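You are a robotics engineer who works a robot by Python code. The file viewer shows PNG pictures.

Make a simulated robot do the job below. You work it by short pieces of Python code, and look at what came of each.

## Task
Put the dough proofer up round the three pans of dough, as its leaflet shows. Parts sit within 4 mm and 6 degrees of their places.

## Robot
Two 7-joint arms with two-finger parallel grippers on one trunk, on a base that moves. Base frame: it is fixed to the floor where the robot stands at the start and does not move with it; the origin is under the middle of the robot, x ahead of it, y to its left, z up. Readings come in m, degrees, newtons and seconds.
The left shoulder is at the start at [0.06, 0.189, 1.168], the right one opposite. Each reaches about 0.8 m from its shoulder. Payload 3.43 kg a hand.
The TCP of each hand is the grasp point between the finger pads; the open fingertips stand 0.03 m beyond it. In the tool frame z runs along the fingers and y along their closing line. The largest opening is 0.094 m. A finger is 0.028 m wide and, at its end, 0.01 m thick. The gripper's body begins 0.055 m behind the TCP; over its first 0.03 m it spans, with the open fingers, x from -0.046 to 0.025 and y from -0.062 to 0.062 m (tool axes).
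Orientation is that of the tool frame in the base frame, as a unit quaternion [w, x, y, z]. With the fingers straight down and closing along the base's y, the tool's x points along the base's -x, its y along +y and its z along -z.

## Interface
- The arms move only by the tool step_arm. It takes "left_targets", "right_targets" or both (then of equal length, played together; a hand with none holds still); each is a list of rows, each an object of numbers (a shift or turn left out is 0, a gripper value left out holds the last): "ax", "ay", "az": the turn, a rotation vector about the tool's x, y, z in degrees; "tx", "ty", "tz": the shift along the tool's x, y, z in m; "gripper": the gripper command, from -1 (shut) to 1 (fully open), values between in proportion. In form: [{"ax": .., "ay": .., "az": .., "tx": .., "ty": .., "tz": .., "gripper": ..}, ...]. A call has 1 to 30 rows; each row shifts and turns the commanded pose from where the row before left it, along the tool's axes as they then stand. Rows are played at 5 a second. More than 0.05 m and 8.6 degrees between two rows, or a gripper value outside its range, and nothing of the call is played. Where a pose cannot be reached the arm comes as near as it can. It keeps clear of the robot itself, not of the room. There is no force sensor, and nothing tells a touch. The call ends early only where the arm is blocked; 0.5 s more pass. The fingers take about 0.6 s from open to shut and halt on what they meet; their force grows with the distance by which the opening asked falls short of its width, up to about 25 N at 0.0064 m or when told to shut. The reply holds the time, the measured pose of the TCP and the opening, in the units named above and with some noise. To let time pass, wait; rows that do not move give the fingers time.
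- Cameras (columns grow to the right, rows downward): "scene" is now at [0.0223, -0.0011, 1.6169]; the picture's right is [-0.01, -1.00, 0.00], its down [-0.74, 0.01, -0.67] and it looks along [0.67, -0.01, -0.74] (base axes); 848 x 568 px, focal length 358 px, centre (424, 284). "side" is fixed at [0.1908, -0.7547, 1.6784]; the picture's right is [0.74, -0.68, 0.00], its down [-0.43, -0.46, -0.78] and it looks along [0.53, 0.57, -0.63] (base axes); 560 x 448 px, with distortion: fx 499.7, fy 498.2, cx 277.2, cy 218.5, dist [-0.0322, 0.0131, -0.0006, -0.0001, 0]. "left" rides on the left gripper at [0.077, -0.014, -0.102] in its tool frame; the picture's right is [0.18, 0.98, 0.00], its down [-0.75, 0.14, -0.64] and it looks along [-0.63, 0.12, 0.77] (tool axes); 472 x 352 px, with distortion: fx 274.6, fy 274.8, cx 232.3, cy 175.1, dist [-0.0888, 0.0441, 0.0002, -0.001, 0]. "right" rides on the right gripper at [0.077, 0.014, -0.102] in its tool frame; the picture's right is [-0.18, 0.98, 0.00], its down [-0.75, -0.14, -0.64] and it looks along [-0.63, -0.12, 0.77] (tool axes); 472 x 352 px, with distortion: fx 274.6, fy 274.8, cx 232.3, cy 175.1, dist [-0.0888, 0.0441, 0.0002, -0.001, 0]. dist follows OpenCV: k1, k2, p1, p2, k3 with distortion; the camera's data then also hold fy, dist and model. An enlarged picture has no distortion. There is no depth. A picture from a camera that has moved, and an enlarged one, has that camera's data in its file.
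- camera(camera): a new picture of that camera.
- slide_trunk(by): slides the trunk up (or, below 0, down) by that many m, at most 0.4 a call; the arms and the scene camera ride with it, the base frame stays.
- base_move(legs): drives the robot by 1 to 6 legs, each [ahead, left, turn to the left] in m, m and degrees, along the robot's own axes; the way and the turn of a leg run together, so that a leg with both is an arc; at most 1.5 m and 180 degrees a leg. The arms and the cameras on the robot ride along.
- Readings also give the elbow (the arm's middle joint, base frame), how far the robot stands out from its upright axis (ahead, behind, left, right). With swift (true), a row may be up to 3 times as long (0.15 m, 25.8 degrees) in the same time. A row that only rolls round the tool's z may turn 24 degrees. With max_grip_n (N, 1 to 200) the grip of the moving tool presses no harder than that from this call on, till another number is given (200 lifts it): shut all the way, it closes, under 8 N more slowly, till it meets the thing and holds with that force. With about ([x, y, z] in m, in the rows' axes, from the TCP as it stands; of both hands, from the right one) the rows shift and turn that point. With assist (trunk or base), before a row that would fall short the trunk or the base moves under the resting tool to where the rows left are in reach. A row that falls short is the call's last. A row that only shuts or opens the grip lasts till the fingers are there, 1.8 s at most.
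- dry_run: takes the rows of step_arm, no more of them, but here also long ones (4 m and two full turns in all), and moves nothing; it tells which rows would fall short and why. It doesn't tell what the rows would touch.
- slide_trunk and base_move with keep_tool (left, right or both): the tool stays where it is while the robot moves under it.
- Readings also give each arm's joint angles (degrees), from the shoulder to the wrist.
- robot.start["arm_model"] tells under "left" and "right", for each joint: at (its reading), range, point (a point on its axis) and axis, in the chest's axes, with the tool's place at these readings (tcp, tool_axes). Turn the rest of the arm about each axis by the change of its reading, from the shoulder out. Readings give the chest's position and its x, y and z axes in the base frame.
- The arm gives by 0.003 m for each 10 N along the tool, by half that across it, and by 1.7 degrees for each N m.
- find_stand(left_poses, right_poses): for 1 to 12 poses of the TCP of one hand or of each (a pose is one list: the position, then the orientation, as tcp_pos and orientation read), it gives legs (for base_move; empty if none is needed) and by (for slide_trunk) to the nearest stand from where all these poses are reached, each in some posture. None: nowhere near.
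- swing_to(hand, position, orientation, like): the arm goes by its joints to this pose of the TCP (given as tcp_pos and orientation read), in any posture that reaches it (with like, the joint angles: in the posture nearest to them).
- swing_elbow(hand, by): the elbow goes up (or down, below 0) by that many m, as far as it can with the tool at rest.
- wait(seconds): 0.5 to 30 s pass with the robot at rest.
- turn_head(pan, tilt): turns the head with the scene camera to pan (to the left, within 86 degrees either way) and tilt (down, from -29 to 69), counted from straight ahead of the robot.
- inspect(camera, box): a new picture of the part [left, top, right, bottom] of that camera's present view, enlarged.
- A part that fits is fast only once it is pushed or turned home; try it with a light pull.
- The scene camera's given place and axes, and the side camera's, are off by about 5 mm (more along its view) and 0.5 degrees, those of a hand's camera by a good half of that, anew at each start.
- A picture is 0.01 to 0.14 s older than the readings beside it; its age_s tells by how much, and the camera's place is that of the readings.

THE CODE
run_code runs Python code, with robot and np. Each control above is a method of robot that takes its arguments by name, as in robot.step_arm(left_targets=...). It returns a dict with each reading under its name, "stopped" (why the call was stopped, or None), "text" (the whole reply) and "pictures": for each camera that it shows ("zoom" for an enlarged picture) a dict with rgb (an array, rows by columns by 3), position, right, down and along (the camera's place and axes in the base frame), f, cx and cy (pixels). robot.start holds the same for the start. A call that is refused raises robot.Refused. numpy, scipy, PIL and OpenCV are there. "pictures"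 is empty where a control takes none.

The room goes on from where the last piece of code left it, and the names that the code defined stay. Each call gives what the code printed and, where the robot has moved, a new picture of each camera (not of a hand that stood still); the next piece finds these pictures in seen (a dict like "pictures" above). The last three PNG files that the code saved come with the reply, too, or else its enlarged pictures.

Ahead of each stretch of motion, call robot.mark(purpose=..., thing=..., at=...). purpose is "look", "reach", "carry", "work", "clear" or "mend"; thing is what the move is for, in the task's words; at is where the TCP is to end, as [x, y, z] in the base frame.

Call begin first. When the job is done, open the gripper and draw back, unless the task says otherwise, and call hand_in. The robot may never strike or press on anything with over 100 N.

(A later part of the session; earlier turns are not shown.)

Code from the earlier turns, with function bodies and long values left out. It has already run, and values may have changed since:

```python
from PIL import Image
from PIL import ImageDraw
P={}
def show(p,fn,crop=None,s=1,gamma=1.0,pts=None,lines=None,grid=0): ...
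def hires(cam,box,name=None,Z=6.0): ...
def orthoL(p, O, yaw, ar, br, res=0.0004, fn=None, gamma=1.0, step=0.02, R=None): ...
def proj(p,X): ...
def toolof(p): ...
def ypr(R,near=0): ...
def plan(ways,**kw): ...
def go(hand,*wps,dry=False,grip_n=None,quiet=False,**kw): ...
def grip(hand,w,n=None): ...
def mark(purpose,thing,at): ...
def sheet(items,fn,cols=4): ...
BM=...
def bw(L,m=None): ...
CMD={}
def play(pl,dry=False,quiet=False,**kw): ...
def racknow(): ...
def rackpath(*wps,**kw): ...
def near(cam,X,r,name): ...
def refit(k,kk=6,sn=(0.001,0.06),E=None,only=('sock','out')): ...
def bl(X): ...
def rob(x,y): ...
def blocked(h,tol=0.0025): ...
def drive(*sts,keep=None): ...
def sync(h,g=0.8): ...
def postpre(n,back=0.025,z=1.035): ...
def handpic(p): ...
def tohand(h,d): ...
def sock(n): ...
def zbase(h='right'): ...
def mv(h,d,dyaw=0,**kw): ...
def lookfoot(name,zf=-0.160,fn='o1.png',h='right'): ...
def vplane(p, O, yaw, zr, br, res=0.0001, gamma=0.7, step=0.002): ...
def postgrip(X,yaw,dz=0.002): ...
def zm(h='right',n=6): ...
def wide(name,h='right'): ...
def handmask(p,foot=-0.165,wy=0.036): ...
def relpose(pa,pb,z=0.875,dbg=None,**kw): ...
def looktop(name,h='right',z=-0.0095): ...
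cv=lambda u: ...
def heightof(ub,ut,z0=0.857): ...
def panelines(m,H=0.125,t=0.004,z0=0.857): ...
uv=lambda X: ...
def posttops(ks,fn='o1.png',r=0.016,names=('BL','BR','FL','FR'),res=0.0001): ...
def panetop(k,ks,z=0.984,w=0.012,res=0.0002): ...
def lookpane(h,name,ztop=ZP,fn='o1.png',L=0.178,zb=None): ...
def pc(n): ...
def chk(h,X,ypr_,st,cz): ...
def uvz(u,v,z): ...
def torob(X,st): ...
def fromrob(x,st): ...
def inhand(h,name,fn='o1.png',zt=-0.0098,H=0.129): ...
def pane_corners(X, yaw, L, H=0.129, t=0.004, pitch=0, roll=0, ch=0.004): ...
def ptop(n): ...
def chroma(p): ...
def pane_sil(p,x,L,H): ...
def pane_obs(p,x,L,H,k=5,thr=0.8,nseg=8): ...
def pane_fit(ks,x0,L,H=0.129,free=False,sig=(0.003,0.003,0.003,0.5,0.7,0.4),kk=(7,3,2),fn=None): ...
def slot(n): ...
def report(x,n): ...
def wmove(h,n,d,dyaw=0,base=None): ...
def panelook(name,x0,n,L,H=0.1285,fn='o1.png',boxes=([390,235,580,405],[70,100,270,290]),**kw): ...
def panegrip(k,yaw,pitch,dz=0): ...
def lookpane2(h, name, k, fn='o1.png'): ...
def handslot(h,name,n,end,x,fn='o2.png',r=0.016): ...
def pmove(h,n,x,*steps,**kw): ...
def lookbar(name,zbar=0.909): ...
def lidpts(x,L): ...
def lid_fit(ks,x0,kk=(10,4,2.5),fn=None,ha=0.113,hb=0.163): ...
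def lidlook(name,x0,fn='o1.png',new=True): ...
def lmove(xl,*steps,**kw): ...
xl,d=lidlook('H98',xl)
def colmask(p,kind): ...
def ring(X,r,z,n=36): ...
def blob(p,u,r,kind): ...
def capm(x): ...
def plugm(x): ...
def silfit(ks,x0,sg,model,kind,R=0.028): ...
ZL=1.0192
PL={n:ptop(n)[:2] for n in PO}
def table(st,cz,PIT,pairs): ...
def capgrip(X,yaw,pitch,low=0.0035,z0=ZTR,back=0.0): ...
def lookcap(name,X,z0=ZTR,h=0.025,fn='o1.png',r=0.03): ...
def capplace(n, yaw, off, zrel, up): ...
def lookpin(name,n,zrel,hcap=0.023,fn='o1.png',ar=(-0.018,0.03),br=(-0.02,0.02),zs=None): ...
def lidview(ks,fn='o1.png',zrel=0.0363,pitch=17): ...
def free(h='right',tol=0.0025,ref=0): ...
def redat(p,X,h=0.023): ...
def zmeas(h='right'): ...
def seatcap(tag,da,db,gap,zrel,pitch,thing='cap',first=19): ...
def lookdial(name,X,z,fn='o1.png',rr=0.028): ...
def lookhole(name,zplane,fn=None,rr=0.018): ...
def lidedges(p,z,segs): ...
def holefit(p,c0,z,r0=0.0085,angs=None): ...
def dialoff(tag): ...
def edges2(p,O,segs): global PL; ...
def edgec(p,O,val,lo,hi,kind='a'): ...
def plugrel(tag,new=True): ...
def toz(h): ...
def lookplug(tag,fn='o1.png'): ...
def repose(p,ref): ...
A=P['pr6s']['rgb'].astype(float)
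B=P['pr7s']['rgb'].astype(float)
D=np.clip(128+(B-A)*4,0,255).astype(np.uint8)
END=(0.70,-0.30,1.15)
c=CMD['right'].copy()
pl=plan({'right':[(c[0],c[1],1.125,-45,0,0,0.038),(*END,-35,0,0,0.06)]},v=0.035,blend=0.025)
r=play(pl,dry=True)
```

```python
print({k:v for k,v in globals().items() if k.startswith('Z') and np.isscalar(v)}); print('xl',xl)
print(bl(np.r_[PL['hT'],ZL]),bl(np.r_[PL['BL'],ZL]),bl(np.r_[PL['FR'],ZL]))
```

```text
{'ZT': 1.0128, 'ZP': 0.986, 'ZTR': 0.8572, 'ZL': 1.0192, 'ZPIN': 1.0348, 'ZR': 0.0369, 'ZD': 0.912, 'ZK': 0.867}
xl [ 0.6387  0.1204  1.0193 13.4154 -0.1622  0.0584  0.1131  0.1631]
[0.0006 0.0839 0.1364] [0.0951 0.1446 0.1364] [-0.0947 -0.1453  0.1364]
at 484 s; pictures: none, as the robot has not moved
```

```python
print(BM)
def ring(c,r,n=40): return np.array([bw([c[0]+r*np.cos(t),c[1]+r*np.sin(t),c[2]]) for t in np.linspace(0,2*np.pi,n)])
def rect(ha,hb,z): return np.array([bw([a,b,z]) for a,b in((-ha,-hb),(ha,-hb),(ha,hb),(-ha,hb),(-ha,-hb))])
zl=ZL-BM['z']; ha=BM.get('a',0.1125); hb=BM.get('b',0.1625)
M=[rect(0.113,0.163,zl),rect(0.113,0.163,0)]+[ring((a,b,zl+0.0235),0.011) for a in(-0.095,0.095) for b in(-0.145,0.145)]+[ring((0,0.085,zl+0.012),0.0202),ring((0,-0.085,zl+0.013),0.011)]
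for k,fn in (('fin_h','o1.png'),('fin_s','o2.png')):
    show(P[k],fn,s=1.4,gamma=0.8,lines=[proj(P[k],m) for m in M])
```

```text
{'x': 0.6378186019591481, 'y': 0.12132000321183084, 'z': 0.8828066883644703, 'yaw': 13.410285639763254, 'A': 0.11262938618686308, 'B': 0.16287843291113852, 'sa': 0.09497006930283972, 'sb': 0.14505162119138199, 'hs': 0.010396832786920475, 'ra': 0.06998525330998558, 'rb': 0.11822392793766046, 'rh': 0.005, 'fa': 0.029259428849231165, 'fb': 0.06125567022102168, 'fw': 0.0026086517145150257, 'fh': 0.0038345474477608807}
at 484 s; pictures: o1.png, o2.png
```

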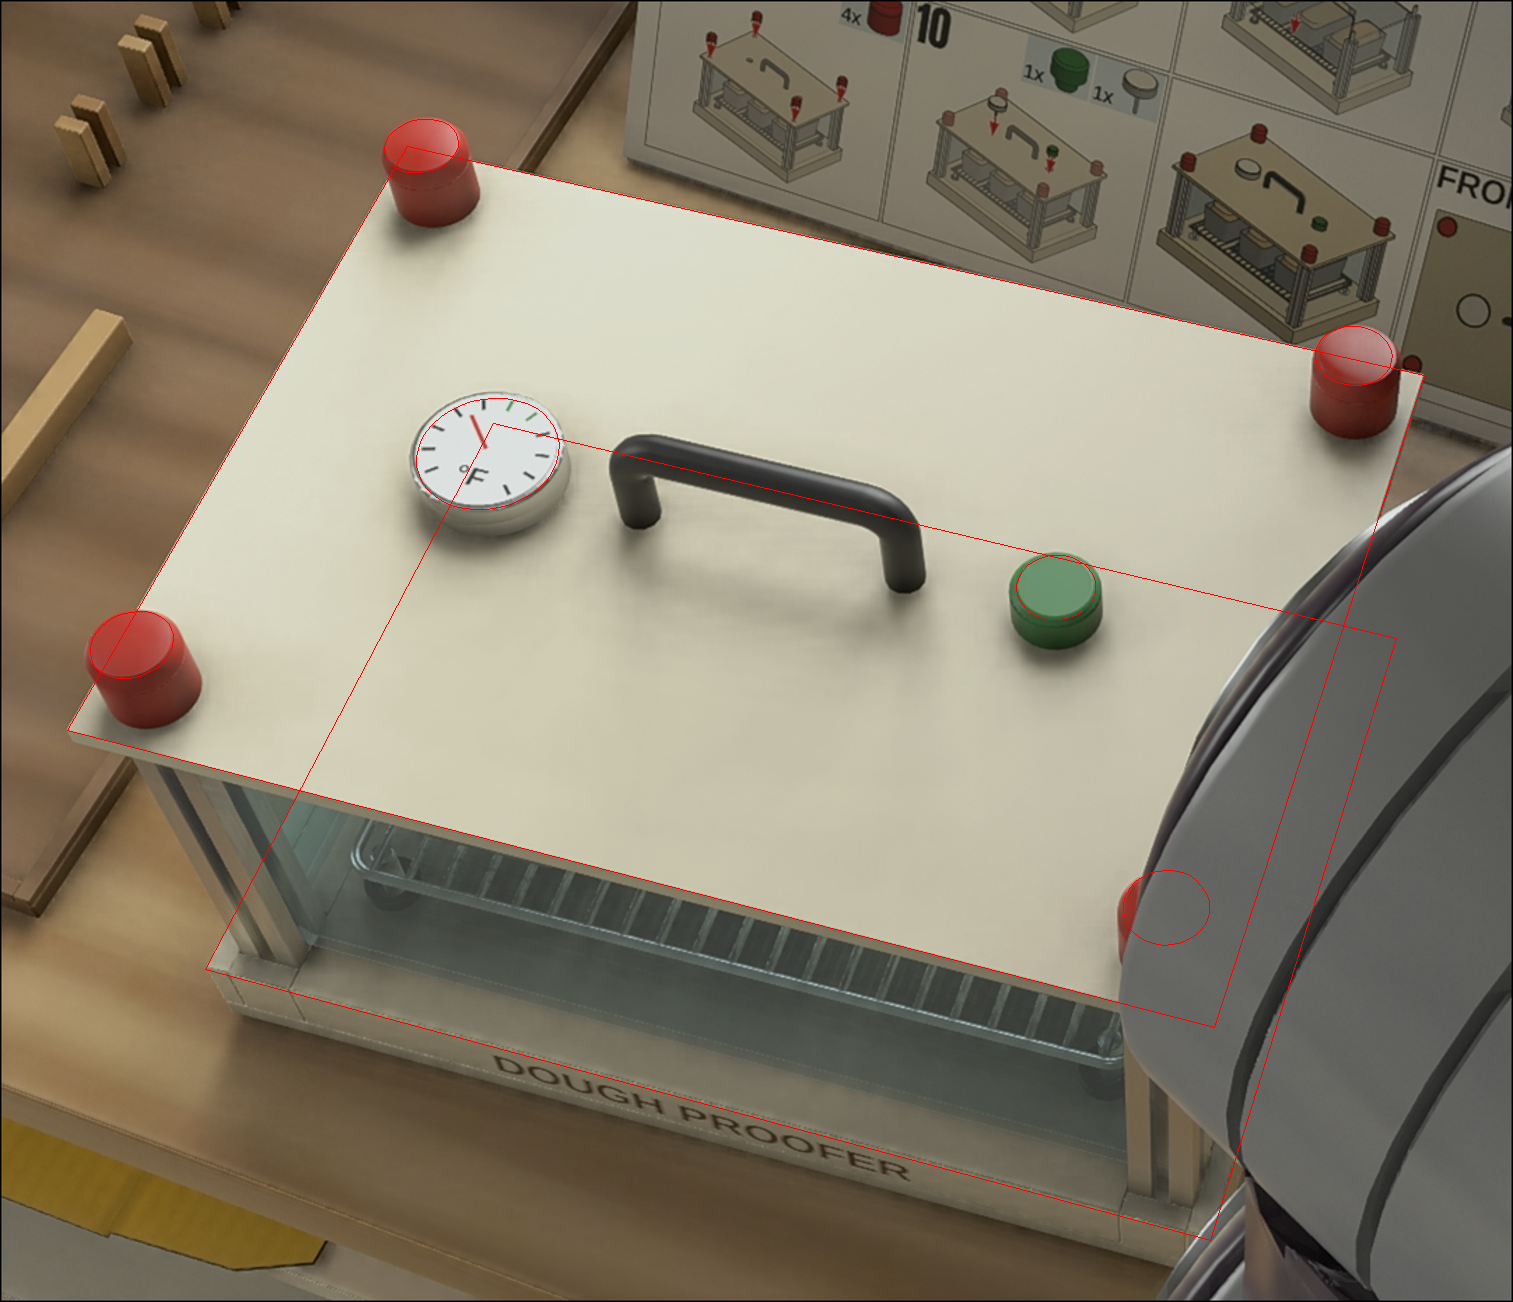

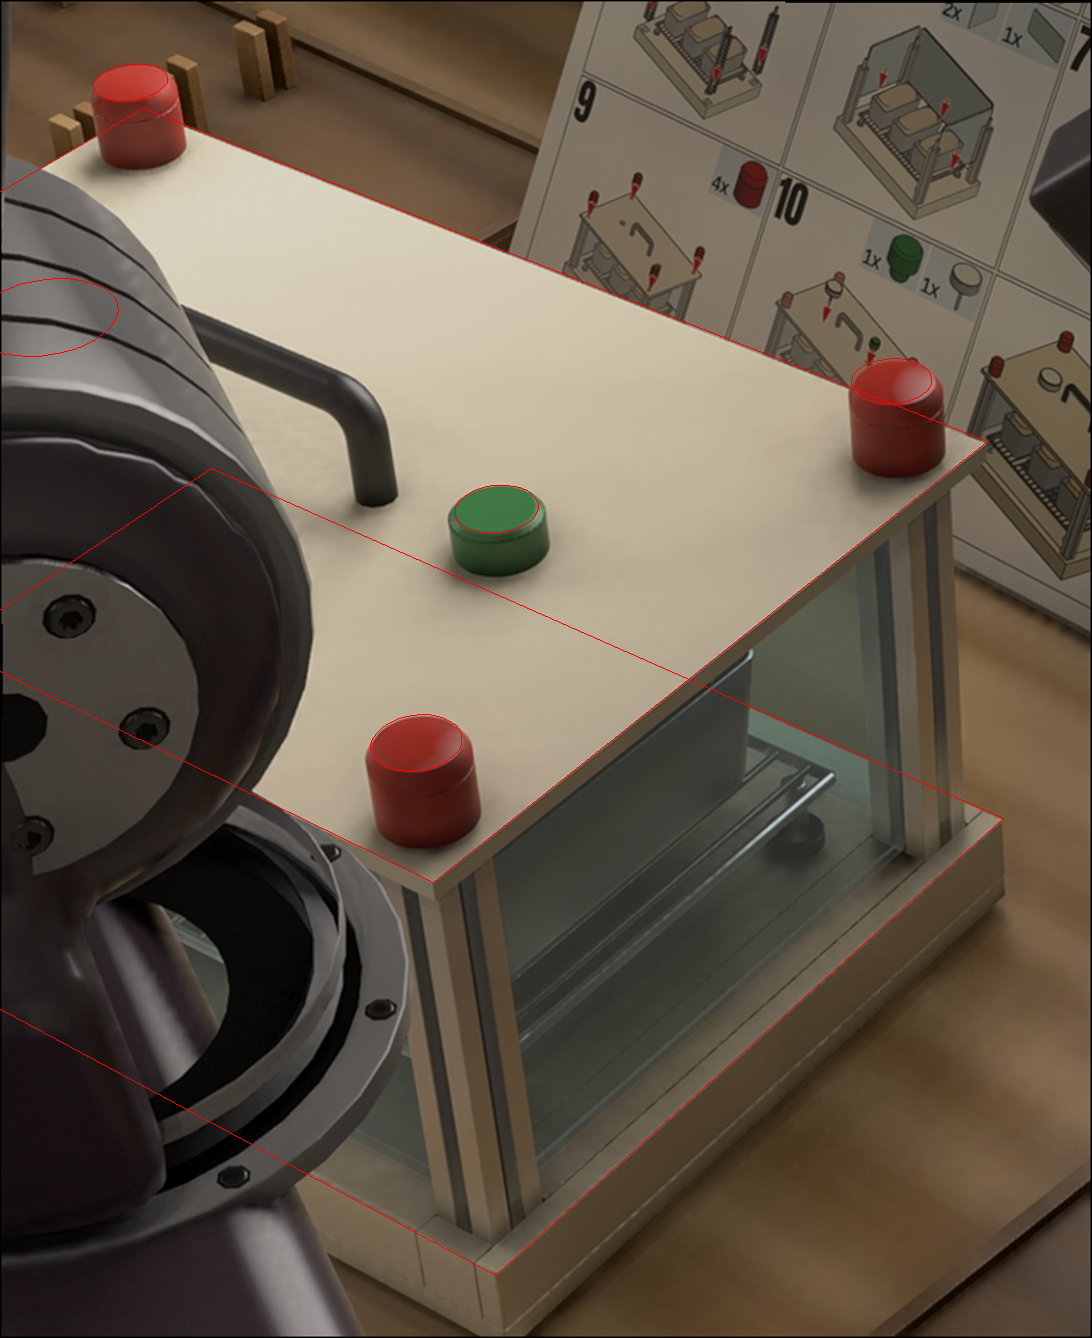

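```python
ims=[]; O=bw([0,-0.125,0.0])
for k in ('H56side','H60side','H65side','H98side','fin_s'):
    I=vplane(P[k],O,13.4+90,(-0.03,0.11),(-0.12,0.12),0.0003,gamma=0.6,step=0.02); ImageDraw.Draw(I).text((30,30),k,fill=(255,255,0)); ims.append(I)
sheet(ims,'o1.png',2)
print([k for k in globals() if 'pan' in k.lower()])
r=robot.camera(camera='left'); Image.fromarray(r['pictures']['left']['rgb']).save('o2.png')
```

```text
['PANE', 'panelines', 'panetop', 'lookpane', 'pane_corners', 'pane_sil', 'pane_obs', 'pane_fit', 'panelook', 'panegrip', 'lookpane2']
at 484 s; pictures: o1.png, o2.png
```

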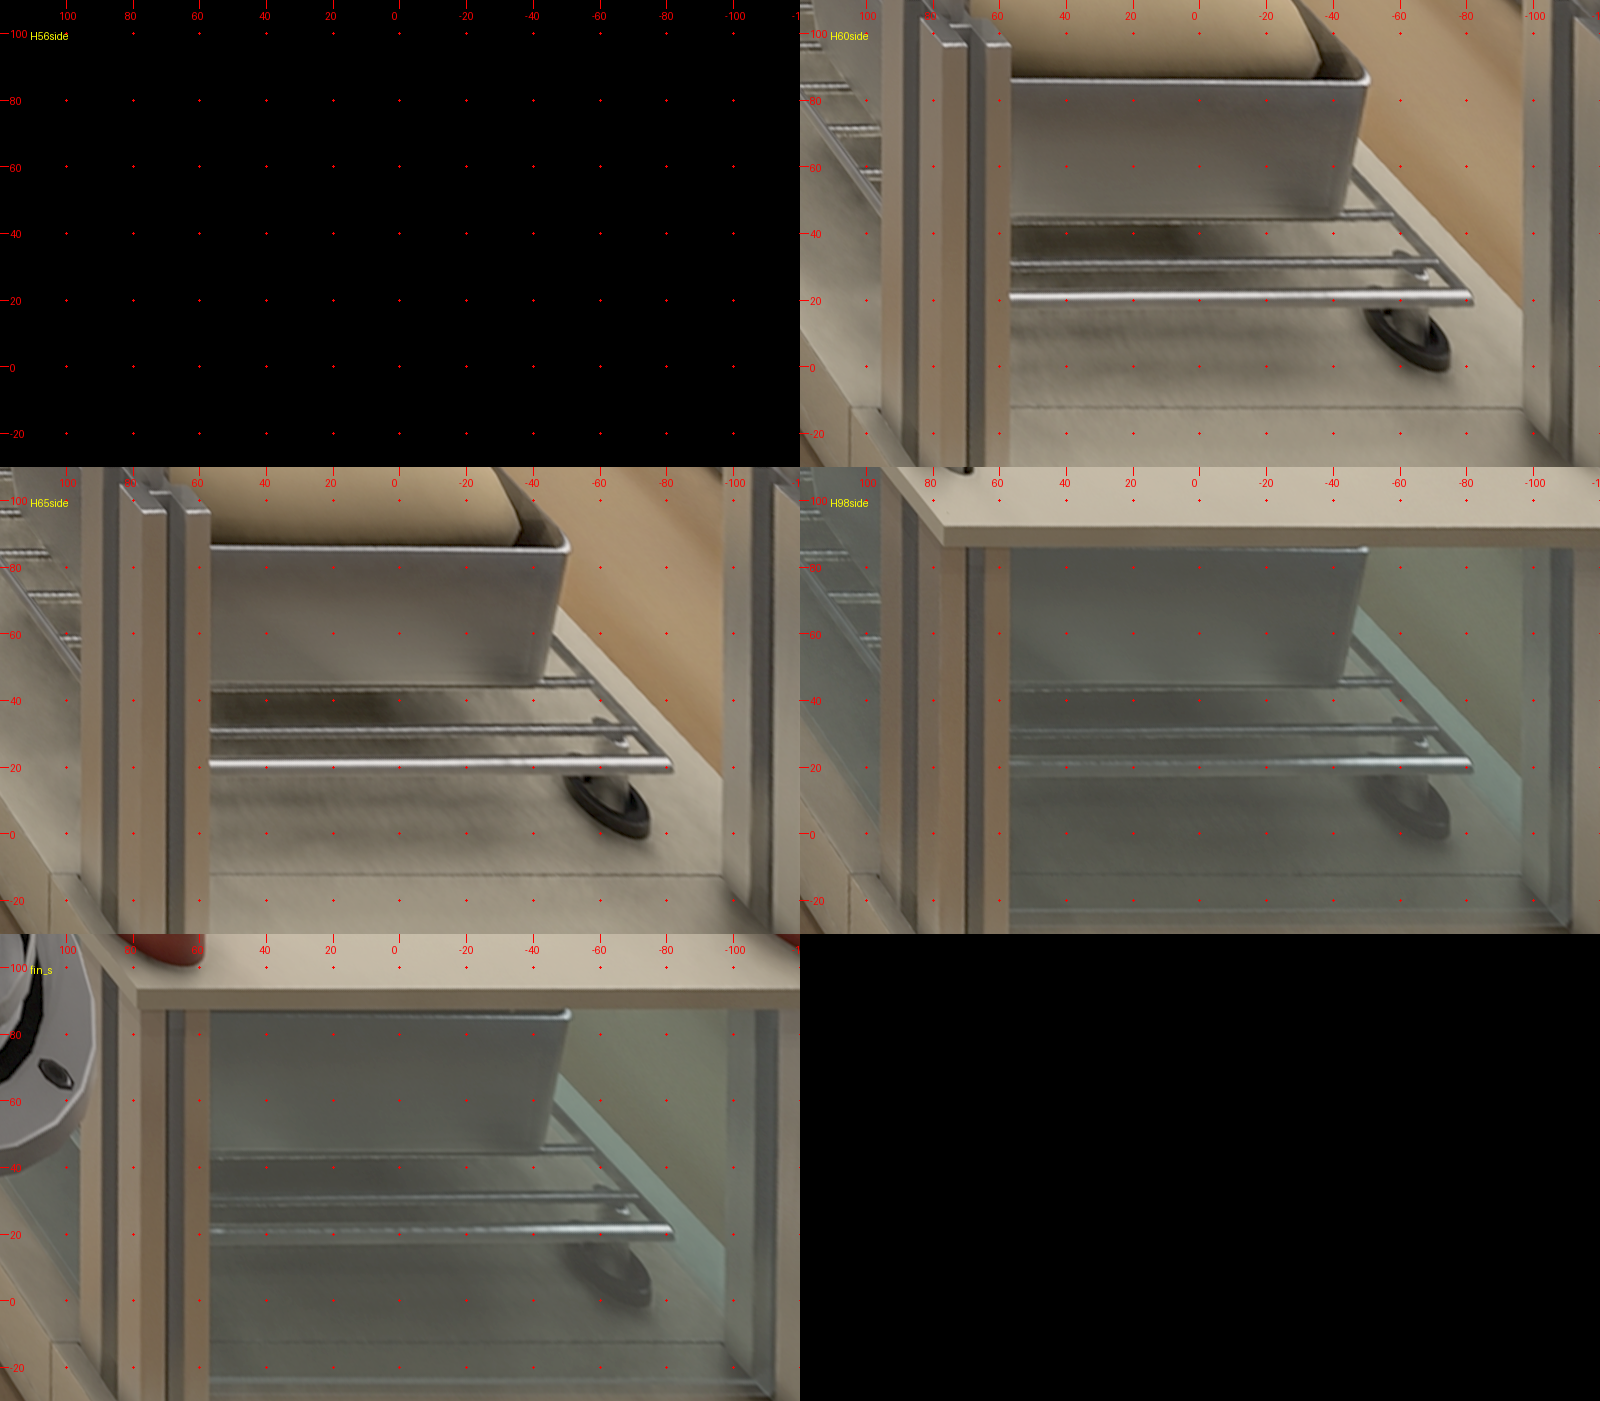

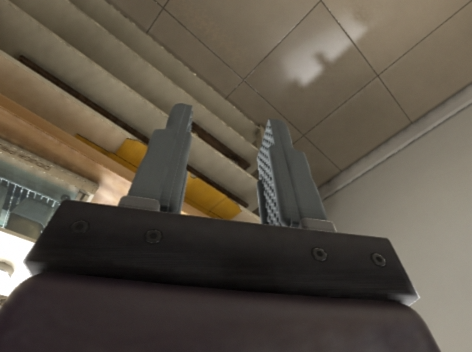

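```python
q=hires('left',[0,130,100,280],'fin_l'); show(q,None,s=1.0,gamma=0.8).rotate(180).save('o1.png')
O=bw([-0.06,0,0]); vplane(q,O,13.4,(-0.04,0.16),(-0.17,0.17),0.0003,gamma=0.7,step=0.02).save('o2.png')
```

```text
at 484 s; pictures: o1.png, o2.png
```

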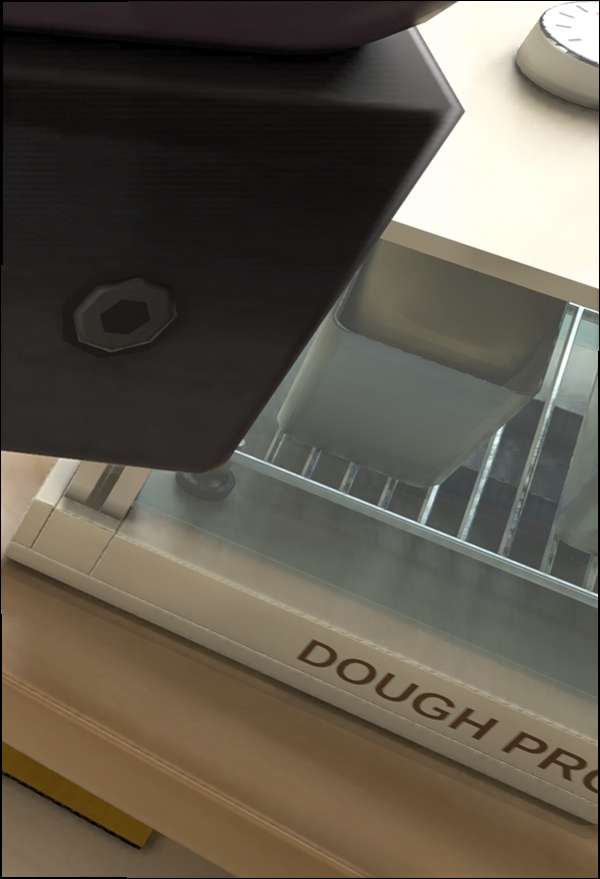

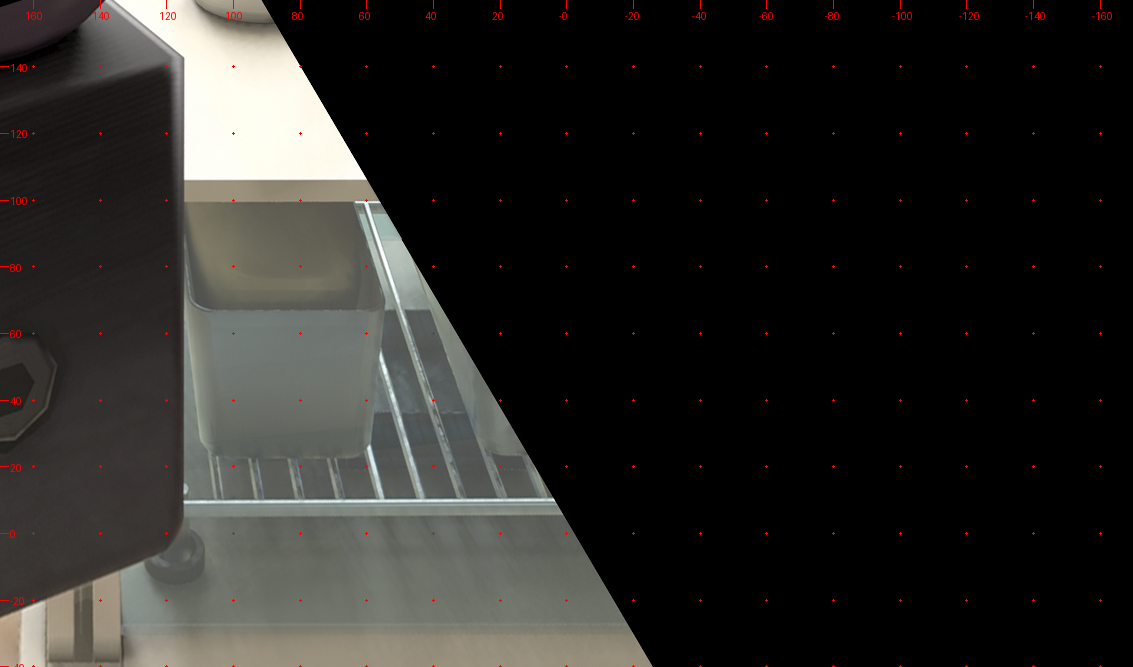

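Request:
hand_in()

```text
Handed in.
```

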